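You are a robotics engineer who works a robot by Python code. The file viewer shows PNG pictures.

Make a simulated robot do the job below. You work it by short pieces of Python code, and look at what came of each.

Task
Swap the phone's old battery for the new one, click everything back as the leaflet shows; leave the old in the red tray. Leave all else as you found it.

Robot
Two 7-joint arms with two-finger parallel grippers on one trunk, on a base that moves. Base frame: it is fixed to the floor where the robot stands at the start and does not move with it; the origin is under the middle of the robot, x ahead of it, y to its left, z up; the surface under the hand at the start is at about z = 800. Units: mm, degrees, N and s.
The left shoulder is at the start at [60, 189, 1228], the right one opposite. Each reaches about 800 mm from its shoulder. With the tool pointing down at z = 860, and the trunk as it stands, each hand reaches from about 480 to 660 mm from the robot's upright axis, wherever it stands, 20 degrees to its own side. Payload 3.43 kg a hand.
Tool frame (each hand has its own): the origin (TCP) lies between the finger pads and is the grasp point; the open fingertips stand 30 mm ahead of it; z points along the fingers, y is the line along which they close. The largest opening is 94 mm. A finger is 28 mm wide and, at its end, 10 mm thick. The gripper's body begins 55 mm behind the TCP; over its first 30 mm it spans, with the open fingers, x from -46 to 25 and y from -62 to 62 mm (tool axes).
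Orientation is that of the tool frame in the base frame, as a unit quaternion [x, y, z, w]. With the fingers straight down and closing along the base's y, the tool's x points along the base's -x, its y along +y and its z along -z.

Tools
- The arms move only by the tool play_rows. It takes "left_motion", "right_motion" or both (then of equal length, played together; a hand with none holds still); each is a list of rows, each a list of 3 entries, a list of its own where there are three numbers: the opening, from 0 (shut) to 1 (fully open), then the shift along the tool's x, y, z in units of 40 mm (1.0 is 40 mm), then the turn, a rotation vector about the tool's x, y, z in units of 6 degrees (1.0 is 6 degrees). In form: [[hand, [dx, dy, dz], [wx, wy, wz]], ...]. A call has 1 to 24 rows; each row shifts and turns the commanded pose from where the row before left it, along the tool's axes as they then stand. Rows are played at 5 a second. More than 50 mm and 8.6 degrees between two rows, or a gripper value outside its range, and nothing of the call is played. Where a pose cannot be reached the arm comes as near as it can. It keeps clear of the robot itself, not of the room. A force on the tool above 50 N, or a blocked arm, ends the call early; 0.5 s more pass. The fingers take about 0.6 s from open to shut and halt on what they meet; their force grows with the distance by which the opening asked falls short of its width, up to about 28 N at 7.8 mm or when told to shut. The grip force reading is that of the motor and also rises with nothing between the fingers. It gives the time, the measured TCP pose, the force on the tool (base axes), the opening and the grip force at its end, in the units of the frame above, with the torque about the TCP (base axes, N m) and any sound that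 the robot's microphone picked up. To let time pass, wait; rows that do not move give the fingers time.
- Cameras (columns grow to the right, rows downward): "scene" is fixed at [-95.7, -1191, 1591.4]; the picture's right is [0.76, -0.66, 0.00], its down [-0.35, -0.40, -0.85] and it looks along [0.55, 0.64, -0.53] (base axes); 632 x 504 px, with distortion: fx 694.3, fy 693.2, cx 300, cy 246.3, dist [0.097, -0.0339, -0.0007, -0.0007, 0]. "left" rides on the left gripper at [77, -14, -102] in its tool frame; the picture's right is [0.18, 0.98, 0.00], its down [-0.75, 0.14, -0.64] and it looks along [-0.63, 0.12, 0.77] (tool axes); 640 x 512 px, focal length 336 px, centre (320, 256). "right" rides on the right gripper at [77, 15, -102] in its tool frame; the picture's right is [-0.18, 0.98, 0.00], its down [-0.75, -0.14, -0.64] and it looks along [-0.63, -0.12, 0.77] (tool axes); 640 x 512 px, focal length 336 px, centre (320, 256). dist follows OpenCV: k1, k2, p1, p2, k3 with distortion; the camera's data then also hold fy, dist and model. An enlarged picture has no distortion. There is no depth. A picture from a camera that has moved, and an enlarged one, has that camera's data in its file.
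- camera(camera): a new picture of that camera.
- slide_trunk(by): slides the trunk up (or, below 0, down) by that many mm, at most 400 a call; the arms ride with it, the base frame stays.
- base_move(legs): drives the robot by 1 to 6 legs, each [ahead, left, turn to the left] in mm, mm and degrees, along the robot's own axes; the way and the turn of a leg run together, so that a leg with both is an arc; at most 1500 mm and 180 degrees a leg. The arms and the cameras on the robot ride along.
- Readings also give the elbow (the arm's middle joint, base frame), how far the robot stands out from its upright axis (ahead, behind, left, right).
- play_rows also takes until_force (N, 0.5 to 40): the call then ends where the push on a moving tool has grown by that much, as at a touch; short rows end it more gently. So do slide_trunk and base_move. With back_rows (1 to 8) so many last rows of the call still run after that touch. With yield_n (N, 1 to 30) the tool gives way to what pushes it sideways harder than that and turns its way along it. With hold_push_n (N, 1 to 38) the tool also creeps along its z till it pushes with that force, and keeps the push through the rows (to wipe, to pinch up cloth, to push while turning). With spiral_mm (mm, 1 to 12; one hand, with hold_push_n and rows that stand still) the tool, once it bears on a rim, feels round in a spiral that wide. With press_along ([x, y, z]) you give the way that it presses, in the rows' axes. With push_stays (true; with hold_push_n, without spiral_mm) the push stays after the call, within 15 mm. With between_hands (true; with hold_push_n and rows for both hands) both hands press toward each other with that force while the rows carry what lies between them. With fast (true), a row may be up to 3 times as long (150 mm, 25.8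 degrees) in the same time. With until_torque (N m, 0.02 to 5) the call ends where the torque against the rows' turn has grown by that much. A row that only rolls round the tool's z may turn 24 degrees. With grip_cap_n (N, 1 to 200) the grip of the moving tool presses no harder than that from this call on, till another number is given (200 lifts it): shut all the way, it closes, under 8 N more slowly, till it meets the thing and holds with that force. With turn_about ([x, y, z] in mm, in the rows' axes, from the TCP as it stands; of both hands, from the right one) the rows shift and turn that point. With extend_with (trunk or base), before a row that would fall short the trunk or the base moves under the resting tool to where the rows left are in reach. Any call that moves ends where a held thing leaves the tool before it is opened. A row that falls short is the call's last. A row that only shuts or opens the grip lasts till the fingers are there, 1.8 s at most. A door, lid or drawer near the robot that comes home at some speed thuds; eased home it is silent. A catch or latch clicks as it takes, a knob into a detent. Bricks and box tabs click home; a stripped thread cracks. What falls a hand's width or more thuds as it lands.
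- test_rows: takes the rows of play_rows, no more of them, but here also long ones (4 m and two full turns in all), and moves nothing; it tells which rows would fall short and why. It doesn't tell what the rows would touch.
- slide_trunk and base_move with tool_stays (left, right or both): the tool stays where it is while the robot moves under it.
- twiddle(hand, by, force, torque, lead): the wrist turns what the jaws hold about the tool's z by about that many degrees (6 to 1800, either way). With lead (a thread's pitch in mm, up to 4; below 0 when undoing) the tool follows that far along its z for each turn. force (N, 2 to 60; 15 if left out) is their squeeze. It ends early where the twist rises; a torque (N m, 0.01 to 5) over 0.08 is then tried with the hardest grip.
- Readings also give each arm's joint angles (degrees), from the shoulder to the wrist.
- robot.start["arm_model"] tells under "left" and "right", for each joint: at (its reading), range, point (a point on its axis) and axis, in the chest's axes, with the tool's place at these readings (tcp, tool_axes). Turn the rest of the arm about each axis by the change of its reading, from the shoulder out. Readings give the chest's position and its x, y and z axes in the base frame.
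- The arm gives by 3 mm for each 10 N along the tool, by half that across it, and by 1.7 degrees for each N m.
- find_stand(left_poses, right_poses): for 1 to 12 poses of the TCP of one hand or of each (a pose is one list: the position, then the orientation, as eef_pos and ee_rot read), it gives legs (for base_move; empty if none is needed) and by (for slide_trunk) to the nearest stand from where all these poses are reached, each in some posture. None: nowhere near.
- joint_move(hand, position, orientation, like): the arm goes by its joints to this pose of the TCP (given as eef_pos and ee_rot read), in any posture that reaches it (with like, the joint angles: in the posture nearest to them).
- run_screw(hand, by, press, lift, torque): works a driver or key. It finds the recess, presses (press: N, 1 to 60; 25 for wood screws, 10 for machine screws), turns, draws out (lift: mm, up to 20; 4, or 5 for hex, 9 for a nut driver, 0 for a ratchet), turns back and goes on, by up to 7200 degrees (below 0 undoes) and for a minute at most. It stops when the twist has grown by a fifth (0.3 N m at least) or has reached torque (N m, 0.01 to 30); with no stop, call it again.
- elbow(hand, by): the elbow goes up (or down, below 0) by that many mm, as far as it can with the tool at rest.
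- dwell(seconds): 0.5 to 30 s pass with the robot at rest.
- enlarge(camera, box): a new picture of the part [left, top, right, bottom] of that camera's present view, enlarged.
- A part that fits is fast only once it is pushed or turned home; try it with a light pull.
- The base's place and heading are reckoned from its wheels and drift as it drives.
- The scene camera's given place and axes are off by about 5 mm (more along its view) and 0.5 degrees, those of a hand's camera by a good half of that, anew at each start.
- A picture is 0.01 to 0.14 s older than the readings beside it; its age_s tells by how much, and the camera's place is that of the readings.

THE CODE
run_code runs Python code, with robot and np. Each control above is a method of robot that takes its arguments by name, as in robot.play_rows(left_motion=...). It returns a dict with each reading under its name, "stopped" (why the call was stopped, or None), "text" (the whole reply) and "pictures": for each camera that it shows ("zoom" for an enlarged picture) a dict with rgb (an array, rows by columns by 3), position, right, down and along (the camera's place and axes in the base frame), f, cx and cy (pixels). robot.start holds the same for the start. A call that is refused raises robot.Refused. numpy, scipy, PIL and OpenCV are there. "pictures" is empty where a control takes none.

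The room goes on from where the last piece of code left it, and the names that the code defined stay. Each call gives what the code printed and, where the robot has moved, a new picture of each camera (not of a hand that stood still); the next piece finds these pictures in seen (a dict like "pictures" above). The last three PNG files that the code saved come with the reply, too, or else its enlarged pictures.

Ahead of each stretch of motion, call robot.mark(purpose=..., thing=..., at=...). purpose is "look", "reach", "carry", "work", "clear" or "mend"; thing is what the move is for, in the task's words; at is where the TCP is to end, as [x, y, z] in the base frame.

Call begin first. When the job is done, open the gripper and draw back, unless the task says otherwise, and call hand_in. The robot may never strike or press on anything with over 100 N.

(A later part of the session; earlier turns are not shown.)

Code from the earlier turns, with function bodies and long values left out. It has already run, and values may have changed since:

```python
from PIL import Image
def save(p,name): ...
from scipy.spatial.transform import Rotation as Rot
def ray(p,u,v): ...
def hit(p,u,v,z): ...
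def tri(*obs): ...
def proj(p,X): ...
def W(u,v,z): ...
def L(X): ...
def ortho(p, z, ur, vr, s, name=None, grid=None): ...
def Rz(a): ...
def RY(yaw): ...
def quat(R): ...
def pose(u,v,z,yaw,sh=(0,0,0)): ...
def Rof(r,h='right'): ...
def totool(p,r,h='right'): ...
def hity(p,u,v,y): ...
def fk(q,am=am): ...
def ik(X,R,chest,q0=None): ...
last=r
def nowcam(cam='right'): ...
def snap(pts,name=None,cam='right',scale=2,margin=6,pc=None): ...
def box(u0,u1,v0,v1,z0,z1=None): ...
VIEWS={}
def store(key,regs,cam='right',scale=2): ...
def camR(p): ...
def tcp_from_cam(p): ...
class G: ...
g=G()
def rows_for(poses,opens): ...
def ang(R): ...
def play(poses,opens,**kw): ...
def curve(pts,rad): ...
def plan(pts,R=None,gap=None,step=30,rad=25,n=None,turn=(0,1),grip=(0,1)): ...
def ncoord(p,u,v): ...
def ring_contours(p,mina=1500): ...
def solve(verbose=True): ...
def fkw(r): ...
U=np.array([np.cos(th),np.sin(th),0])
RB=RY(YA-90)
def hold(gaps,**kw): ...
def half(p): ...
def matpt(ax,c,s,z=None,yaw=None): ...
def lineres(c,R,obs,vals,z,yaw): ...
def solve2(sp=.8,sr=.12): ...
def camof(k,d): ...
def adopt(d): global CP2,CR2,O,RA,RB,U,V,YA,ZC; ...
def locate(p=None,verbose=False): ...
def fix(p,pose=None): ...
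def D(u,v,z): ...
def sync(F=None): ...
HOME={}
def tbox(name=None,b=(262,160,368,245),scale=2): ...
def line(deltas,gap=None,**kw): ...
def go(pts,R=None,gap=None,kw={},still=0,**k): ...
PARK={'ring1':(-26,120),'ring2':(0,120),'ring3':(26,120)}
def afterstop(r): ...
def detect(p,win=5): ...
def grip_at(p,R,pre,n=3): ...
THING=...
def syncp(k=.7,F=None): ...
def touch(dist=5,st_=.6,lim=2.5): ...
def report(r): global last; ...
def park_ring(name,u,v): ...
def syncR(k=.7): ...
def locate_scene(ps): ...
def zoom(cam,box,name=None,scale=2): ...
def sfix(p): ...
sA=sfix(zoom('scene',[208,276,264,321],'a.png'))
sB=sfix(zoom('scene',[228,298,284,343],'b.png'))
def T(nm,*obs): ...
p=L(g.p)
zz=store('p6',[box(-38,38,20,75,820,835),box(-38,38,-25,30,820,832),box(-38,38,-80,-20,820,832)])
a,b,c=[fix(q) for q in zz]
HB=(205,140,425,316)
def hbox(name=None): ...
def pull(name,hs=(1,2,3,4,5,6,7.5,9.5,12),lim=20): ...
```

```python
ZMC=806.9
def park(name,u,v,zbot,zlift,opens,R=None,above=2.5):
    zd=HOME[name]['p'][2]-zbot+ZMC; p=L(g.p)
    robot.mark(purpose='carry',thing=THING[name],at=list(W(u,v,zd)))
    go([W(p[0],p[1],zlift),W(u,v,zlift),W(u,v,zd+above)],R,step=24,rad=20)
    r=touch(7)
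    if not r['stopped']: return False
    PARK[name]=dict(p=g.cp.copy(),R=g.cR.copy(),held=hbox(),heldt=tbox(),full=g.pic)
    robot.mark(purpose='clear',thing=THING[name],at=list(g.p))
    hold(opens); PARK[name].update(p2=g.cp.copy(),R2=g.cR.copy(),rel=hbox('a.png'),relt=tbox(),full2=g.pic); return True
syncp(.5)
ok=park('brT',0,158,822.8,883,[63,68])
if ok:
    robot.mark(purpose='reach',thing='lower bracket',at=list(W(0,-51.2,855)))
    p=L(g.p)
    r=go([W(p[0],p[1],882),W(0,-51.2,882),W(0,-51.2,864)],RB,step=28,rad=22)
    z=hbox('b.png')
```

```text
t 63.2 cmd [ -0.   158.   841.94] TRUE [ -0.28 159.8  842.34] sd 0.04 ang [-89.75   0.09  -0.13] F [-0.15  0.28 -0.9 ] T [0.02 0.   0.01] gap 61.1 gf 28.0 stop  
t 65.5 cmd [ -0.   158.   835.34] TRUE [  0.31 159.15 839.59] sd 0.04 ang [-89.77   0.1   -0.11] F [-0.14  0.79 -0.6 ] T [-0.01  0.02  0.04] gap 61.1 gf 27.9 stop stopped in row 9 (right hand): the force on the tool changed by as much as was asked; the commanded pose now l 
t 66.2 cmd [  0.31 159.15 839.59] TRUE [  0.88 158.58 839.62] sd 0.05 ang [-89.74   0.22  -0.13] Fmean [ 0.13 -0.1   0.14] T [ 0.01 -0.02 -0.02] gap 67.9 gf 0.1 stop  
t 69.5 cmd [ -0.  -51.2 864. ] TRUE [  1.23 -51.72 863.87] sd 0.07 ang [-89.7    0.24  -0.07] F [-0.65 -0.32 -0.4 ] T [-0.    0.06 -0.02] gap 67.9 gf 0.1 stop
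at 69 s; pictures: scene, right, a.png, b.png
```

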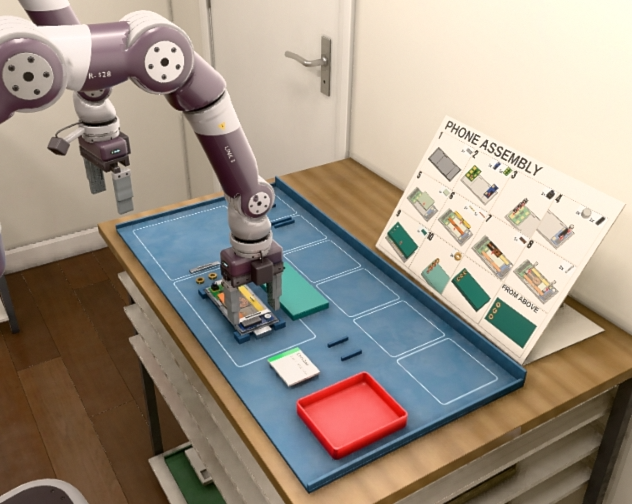

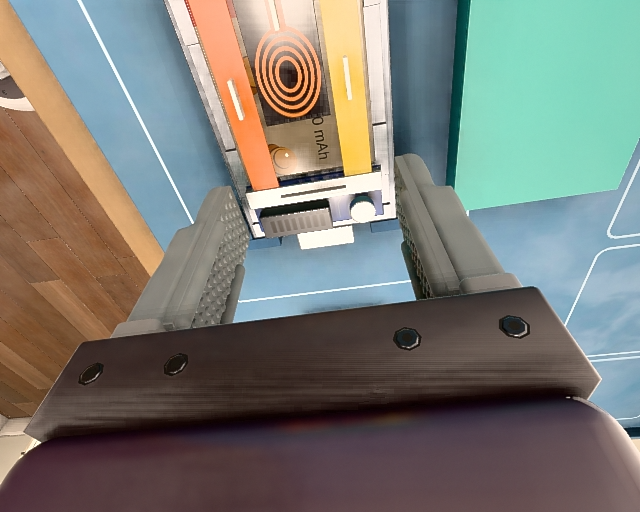

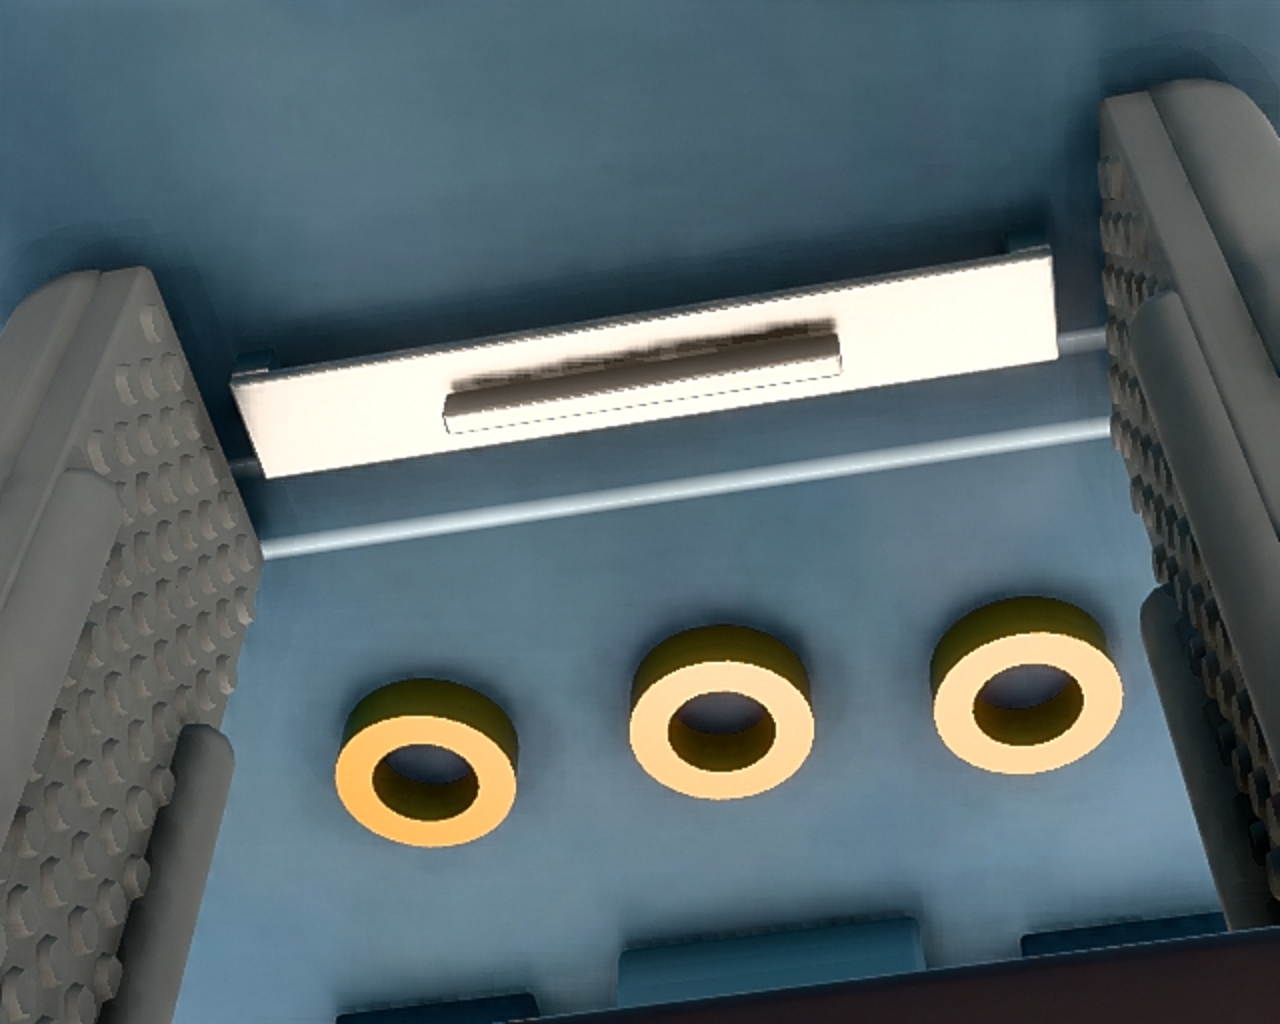

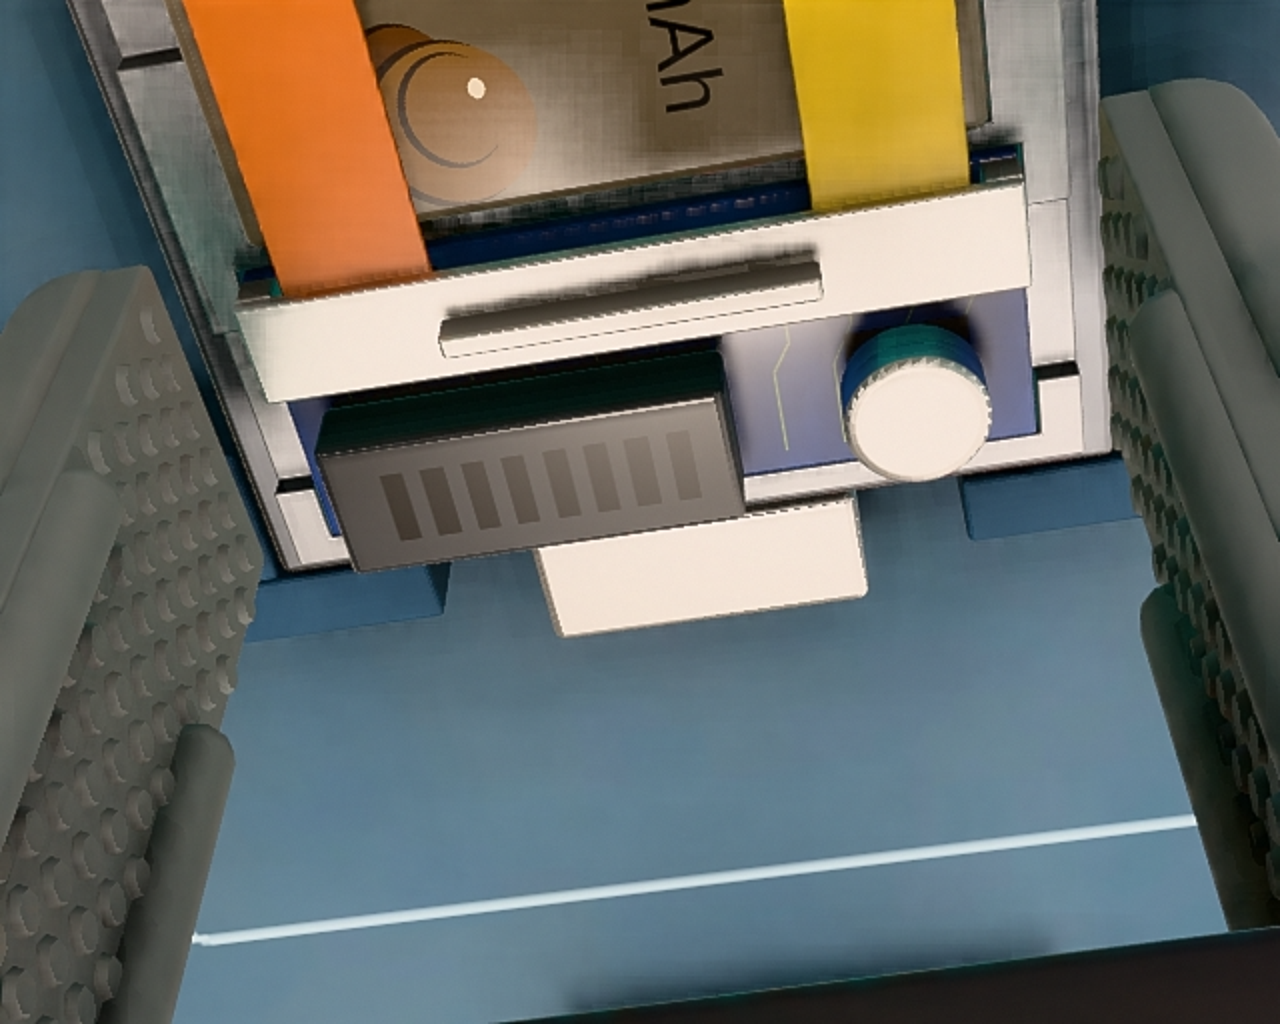

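```python
q=fix(z); P7=q; print([L(hit(q,u,v,827.65)) for u,v in[(238,309),(272,404),(1030,285),(1024,182)]])
T('brB near v-',(sB,240,556),(q,272,404));T('sub board corner',(sB,1043,463),(q,1036,432))
q2=fix(PARK['brT']['rel'],(PARK['brT']['p2'],PARK['brT']['R2'])); print('rings',[L(hit(q2,u,v,ZMC+5.05)) for u,v in[(426,782),(722,730),(1028,703)]])
syncp(.6); syncR(.4)
r=grip_at(W(0,-51.2,855.1),RB,63.5,n=4)
if 59<last['right_finger_gap']<63 and np.abs(g.F).max()<8 and g.cp[2]>854.2:
    r=pull('brB')
```

```text
[array([-30.31, -46.31, 827.65]), array([-30.35, -55.14, 827.65]), array([ 30.77, -55.01, 827.65]), array([ 30.84, -46.29, 827.65])]
brB near v- [-30.74 -55.35 827.12] [0.23, 0.23]
sub board corner [ 30.8  -72.   822.58] [0.16, 0.16]
rings [array([-26.27, 119.84, 811.95]), array([  0.64, 121.36, 811.95]), array([ 26.97, 119.84, 811.95])]
t 71.4 cmd [ -0.  -51.2 855.1] TRUE [  0.03 -51.27 855.65] sd 0.08 ang [-90.19   0.1    0.02] Fmean [-0.8   0.14  0.63] T [-0.05  0.06 -0.01] gap 61.2 gf 28.3 stop  
t 73.6 cmd [ -0.12 -51.18 867.1 ] TRUE [ -0.41 -51.52 866.31] sd 0.07 ang [-90.24  -0.05   0.22] F [-0.03  0.2  -0.6 ] T [-0.01  0.04  0.  ] gap 61.2 gf 27.9 stop  {'heard': 'pop'}
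at 74 s; pictures: scene, right, a.png
```

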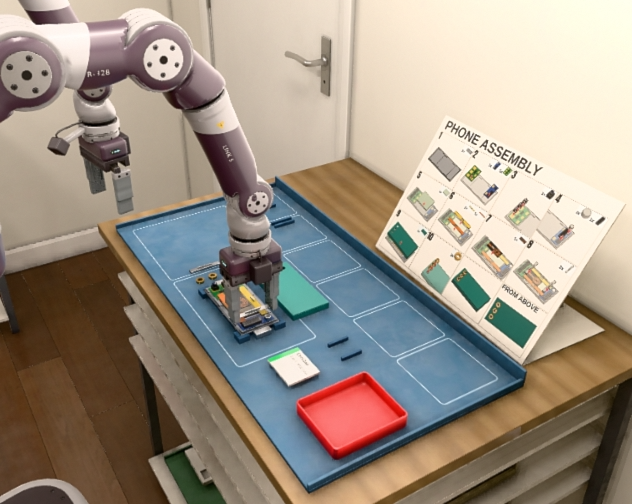

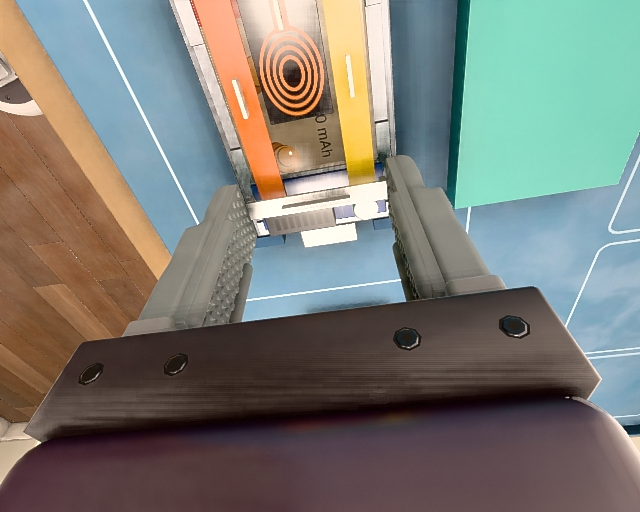

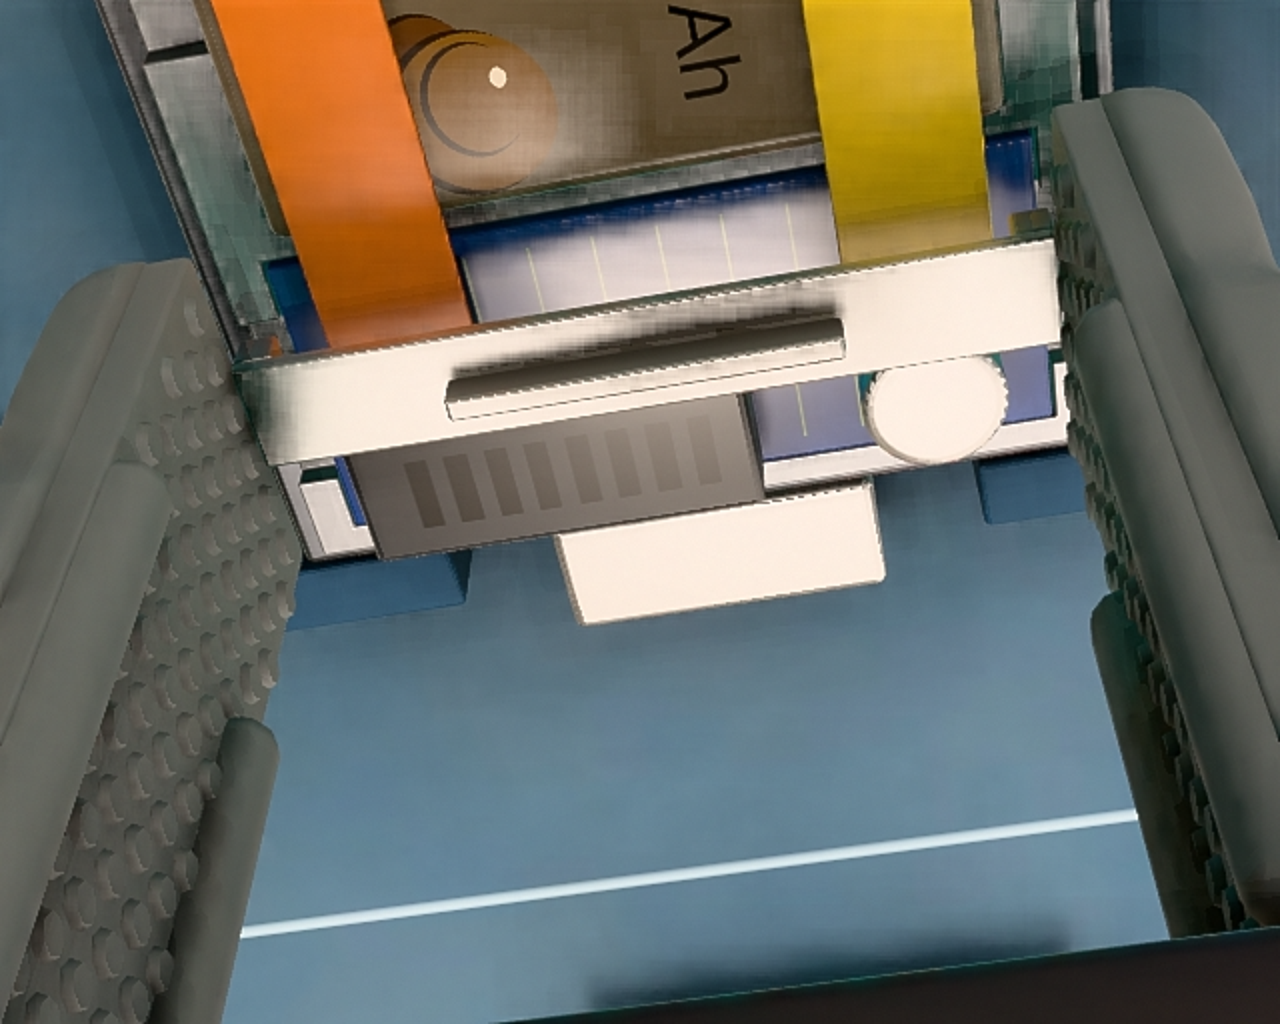

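```python
syncp(.5); ZMC=807.0
ok=park('brB',0,-116,822.8,876,[63,68])
if ok:
    robot.mark(purpose='reach',thing='charging coil',at=list(W(0,18.3,857.5)))
    p=L(g.p)
    r=go([W(p[0],p[1],876),W(0,18.3,876),W(0,18.3,865)],RB,gap=9,step=26,rad=20,grip=(.35,.85))
    z=hbox('b.png'); s=zoom('scene',[205,270,285,334],'c.png')
```

```text
t 75.7 cmd [   0.   -116.    842.35] TRUE [   1.02 -114.4   841.76] sd 0.04 ang [-90.21   0.09  -0.15] F [ 0.07 -0.39 -1.2 ] T [-0.03  0.    0.01] gap 61.2 gf 28.0 stop  
t 77.3 cmd [   0.   -116.    835.75] TRUE [   1.77 -114.2   839.93] sd 0.04 ang [-90.21   0.12  -0.13] F [ 0.11  0.53 -0.1 ] T [-0.    0.02 -0.01] gap 61.2 gf 27.9 stop stopped in row 5 (right hand): the force on the tool changed by as much as was asked; the commanded pose now l 
t 78.0 cmd [   1.77 -114.2   839.93] TRUE [   1.37 -113.93  839.51] sd 0.04 ang [-90.19   0.24  -0.03] Fmean [ 0.34 -0.15  0.12] T [ 0.01 -0.02 -0.01] gap 68.1 gf 0.1 stop  
t 80.6 cmd [ -0.   18.3 865. ] TRUE [ -0.99  17.59 866.59] sd 0.14 ang [-90.25   0.09  -0.3 ] F [-0.16 -0.84  0.  ] T [0.   0.03 0.  ] gap 8.3 gf 0.1 stop
at 81 s; pictures: scene, right, a.png, b.png, c.png
```

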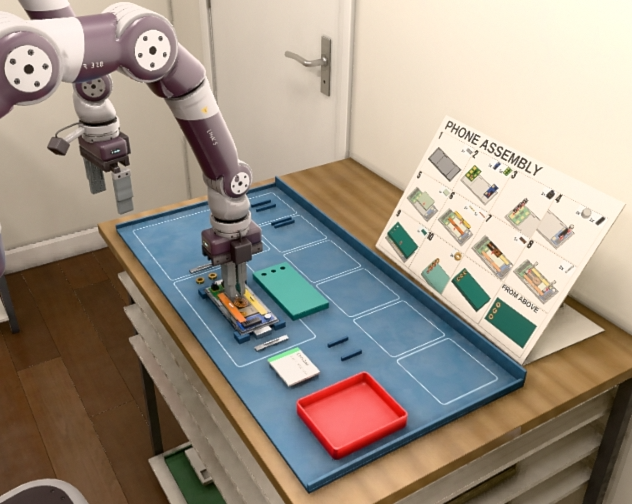

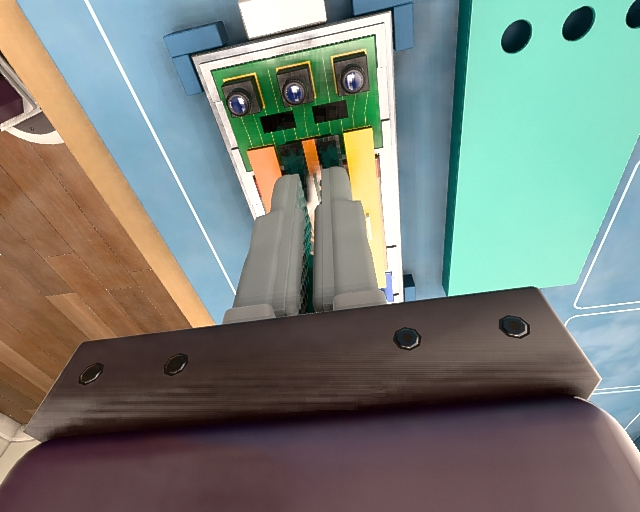

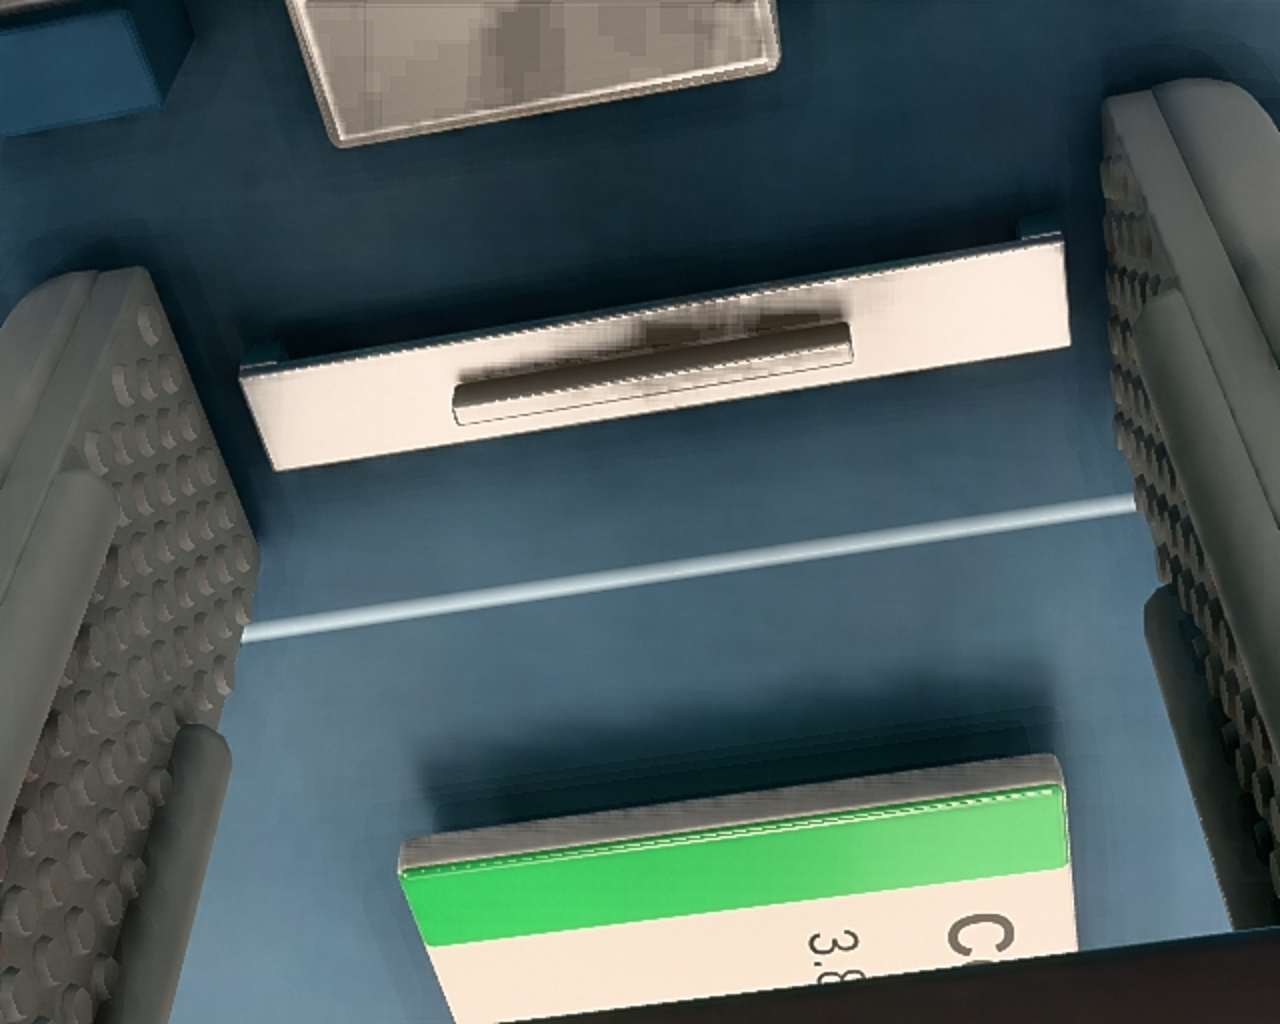

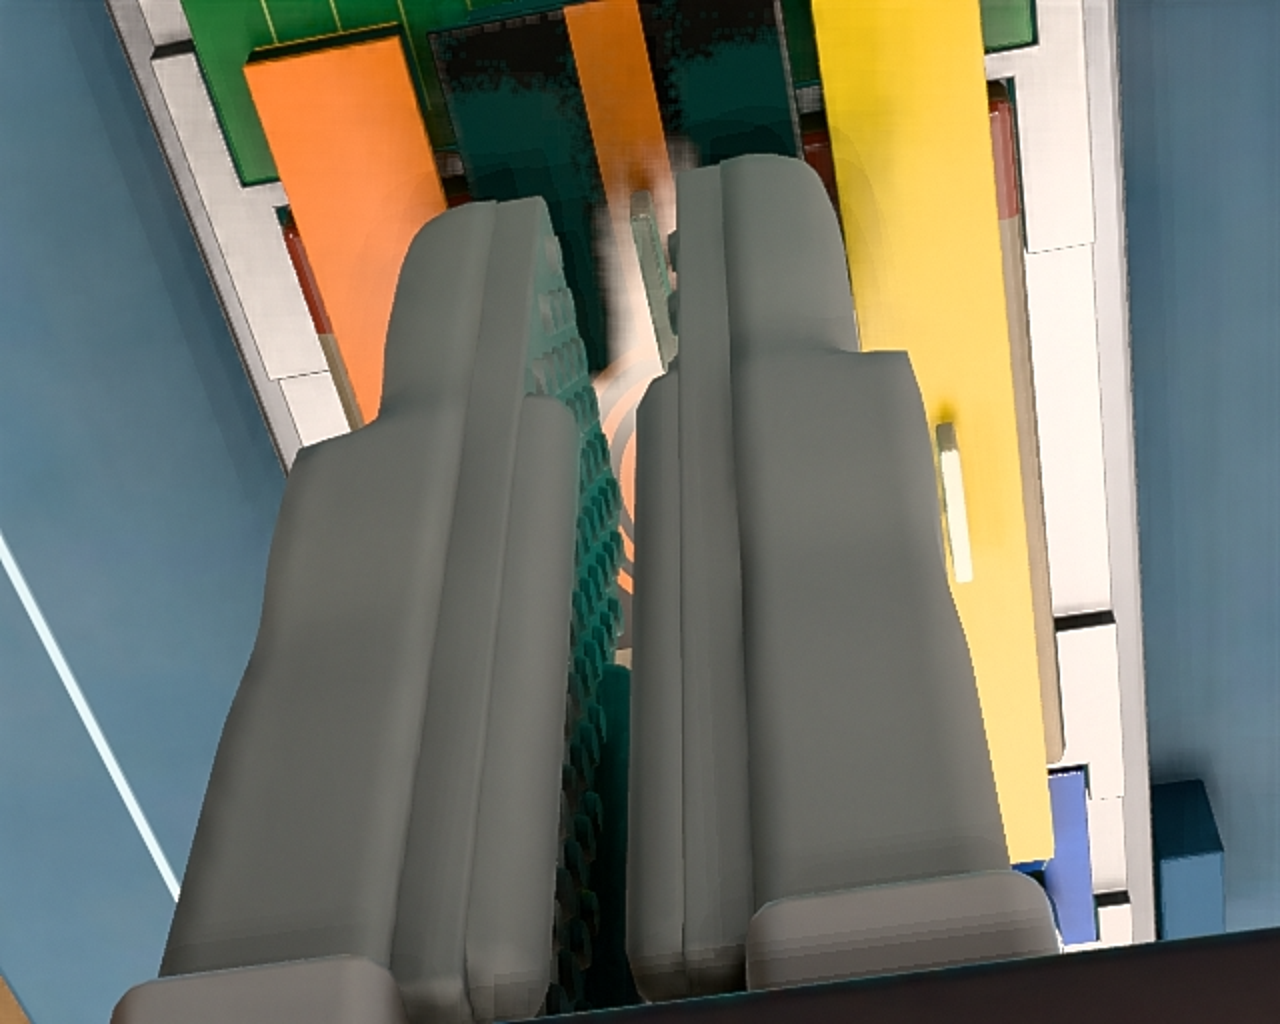

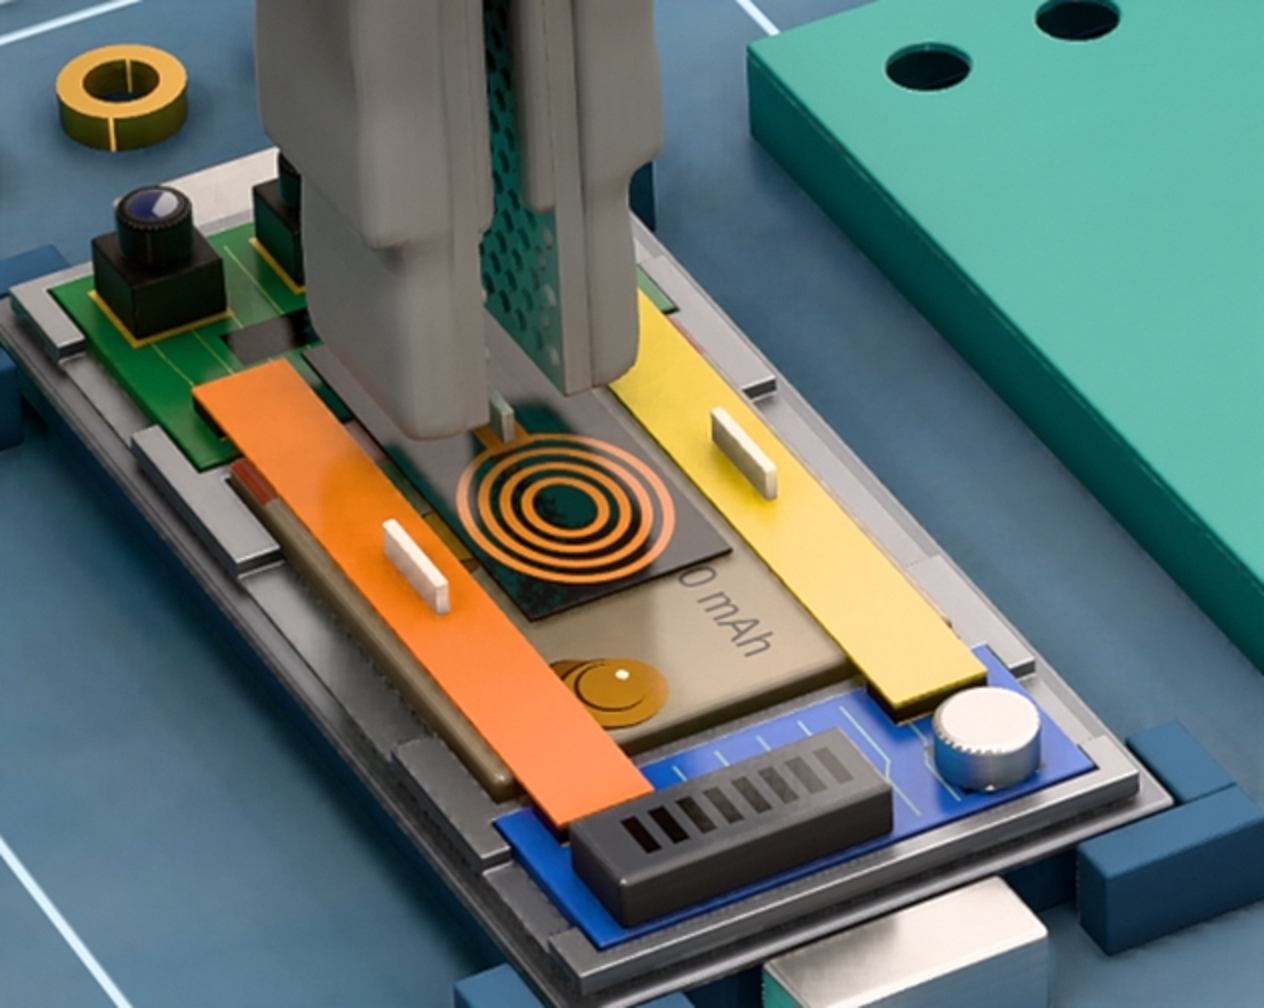

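```python
REF={'nobr':s,'nobr_hand':(z,g.cp.copy(),g.cR.copy())}
syncp(.55); syncR(.4)
ps,os_=plan([W(0,18.3,857.5)],RB,None,n=4)
r=play(ps+[ps[-1]]*2,os_+os_[-1:]*2)
if g.cp[2]>858.0 or g.F[2]>3:
    syncp(.8,g.F)
r=grip_at(W(0,18.3,857.45),g.R,4,n=1)
z=tbox('b.png')
if 0.3<last['right_finger_gap']<2.5 and np.abs(g.F).max()<8:
    r=pull('coil',lim=18)
s=zoom('scene',[205,270,285,334],'c.png')
```

```text
t 81.8 cmd [ -0.   18.3 857.5] TRUE [ -0.42  18.02 857.56] sd 0.16 ang [-89.74  -0.12   0.13] Fmean [-0.01 -0.19 -0.2 ] T [-0.03  0.01 -0.01] gap 8.3 gf 0.1 stop  
t 83.3 cmd [ -0.    18.3  857.45] TRUE [ -0.    17.48 857.43] sd 0.16 ang [-89.82   0.03   0.18] Fmean [ 0.18 -0.07  0.21] T [-0.03  0.   -0.05] gap 0.6 gf 28.2 stop  
t 85.5 cmd [  0.03  18.29 869.45] TRUE [ -1.27  18.25 868.61] sd 0.14 ang [-89.77   0.03   0.23] F [-0.08 -0.72  0.5 ] T [-0.02 -0.   -0.02] gap 0.6 gf 28.0 stop  {'heard': 'pop'}
at 85 s; pictures: scene, right, b.png, a.png, c.png
```

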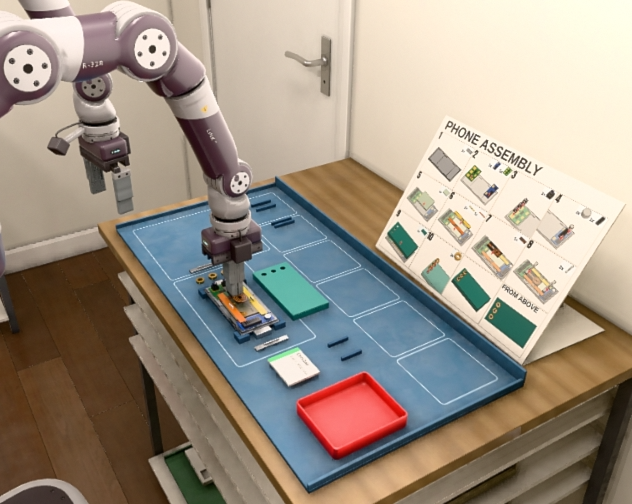

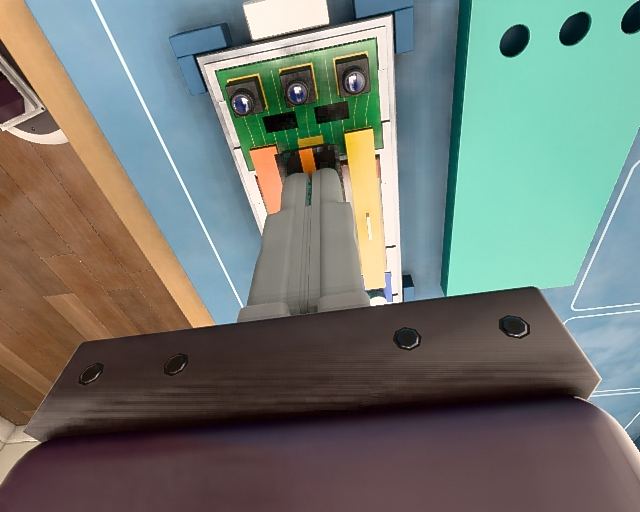

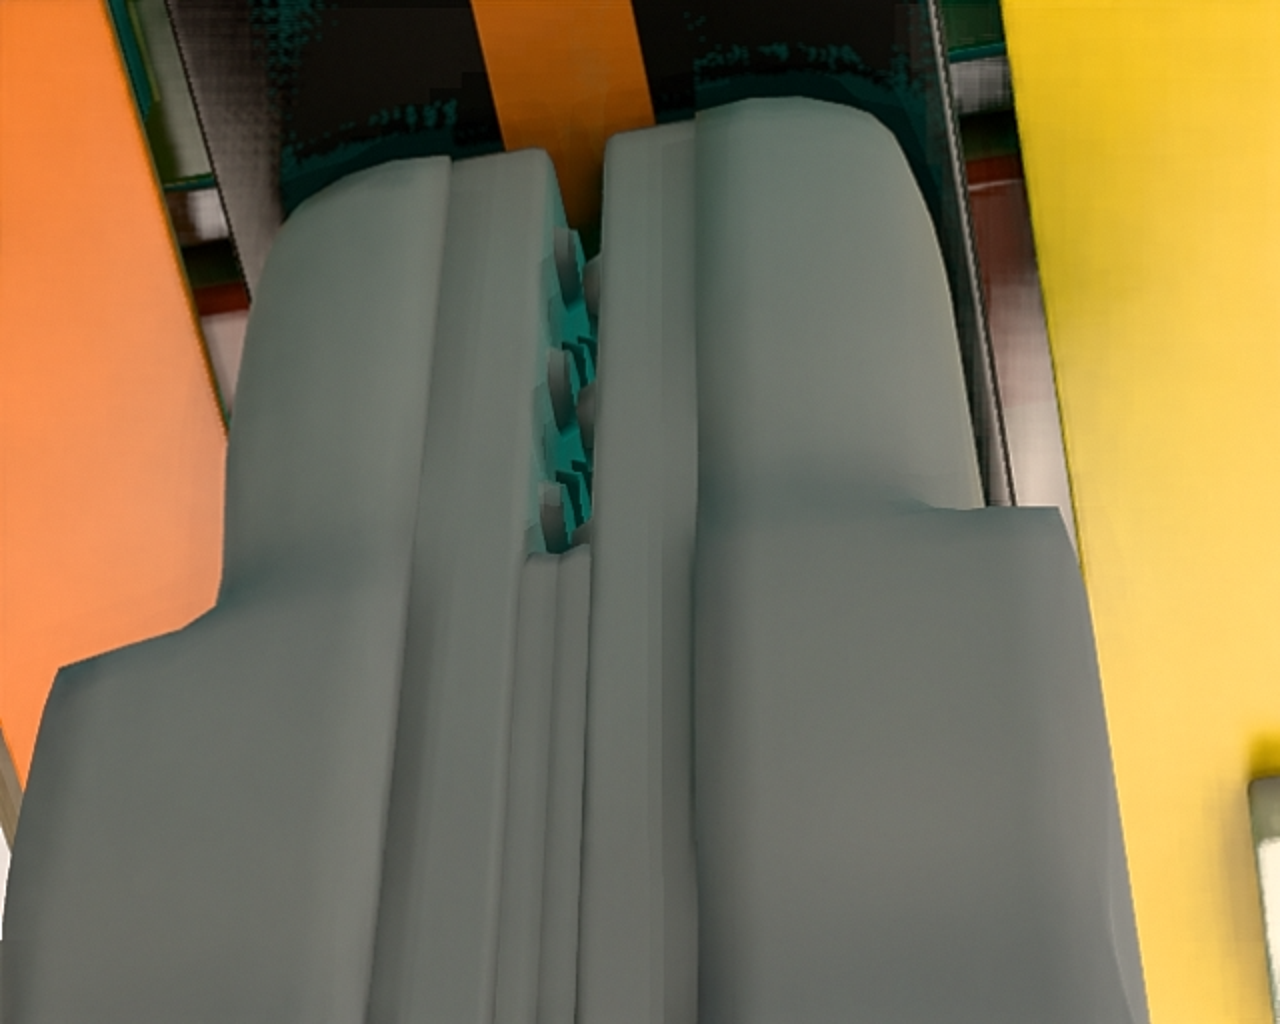

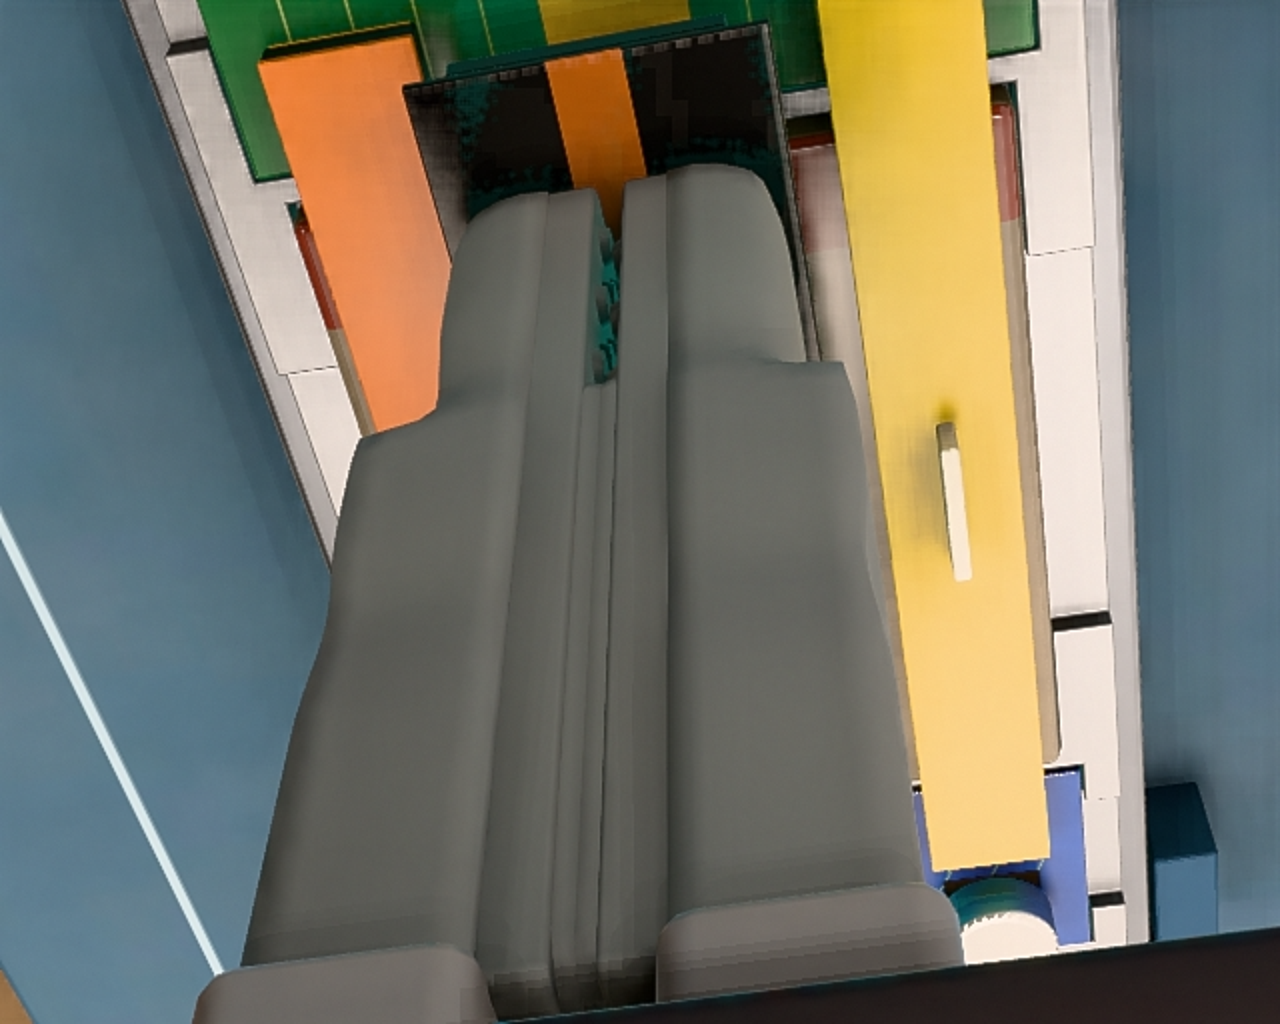

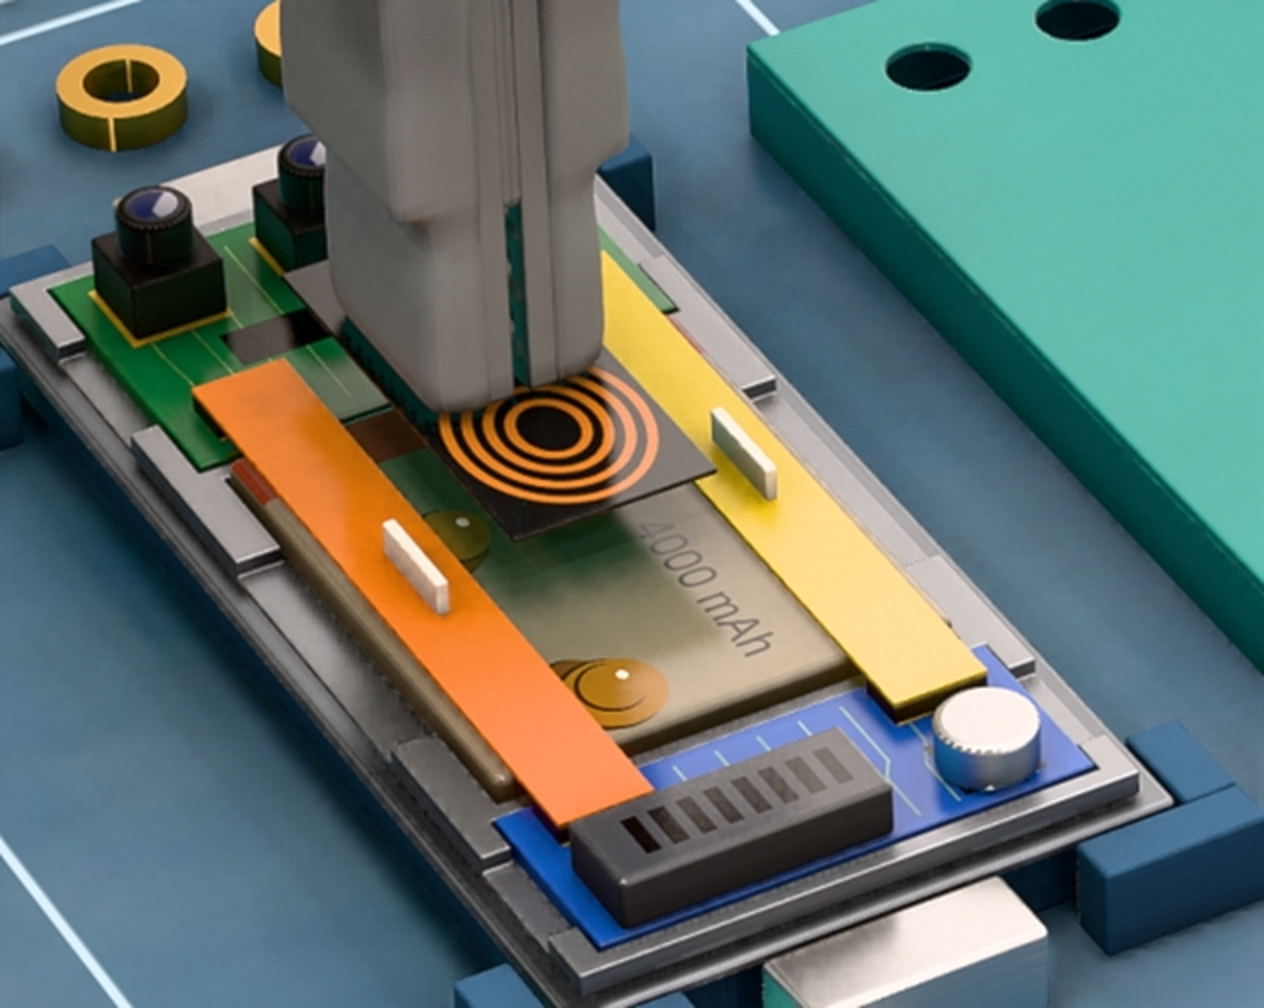

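```python
REF['coil_lift']=s
RT=Rot.from_rotvec(np.radians(2.8)*U).as_matrix()@RB
syncp(.5)
ok=park('coil',68,133,822.8+.8,879,[4,9],R=RT)
s=zoom('scene',[205,240,285,304],'c.png')
if ok:
    robot.mark(purpose='reach',thing='yellow cable',at=list(W(21,-7.15,857.5)))
    p=L(g.p)
    r=go([W(p[0],p[1]-1,877),W(21,-7.15,877),W(21,-7.15,865)],RB,step=26,rad=20,turn=(.2,.8))
    z=hbox('b.png')
```

```text
t 88.3 cmd [ 68.   133.   843.33] TRUE [ 67.67 132.45 844.42] sd 0.07 ang [-89.84  -0.6    2.73] F [ 0.27 -0.36 -0.2 ] T [-0.01 -0.    0.  ] gap 0.6 gf 28.0 stop  
t 90.4 cmd [ 68.   133.   836.73] TRUE [ 67.34 132.19 840.77] sd 0.07 ang [-89.83  -0.59   2.69] F [ 0.57  0.2  -0.3 ] T [-0.    0.01 -0.01] gap 0.6 gf 27.8 stop stopped in row 8 (right hand): the force on the tool changed by as much as was asked; the commanded pose now l 
t 91.1 cmd [ 67.34 132.19 840.77] TRUE [ 68.2  132.14 840.48] sd 0.06 ang [-89.83  -0.48   2.7 ] Fmean [-0.26 -0.16 -0.16] T [-0.02 -0.02  0.  ] gap 9.6 gf 0.0 stop  
t 93.9 cmd [ 21.    -7.15 865.  ] TRUE [ 22.89  -8.64 864.22] sd 0.09 ang [-89.77   0.01   0.39] F [ 0.5  -1.13 -0.2 ] T [ 0.04 -0.03  0.  ] gap 9.6 gf 0.0 stop
at 94 s; pictures: scene, right, a.png, c.png, b.png
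```

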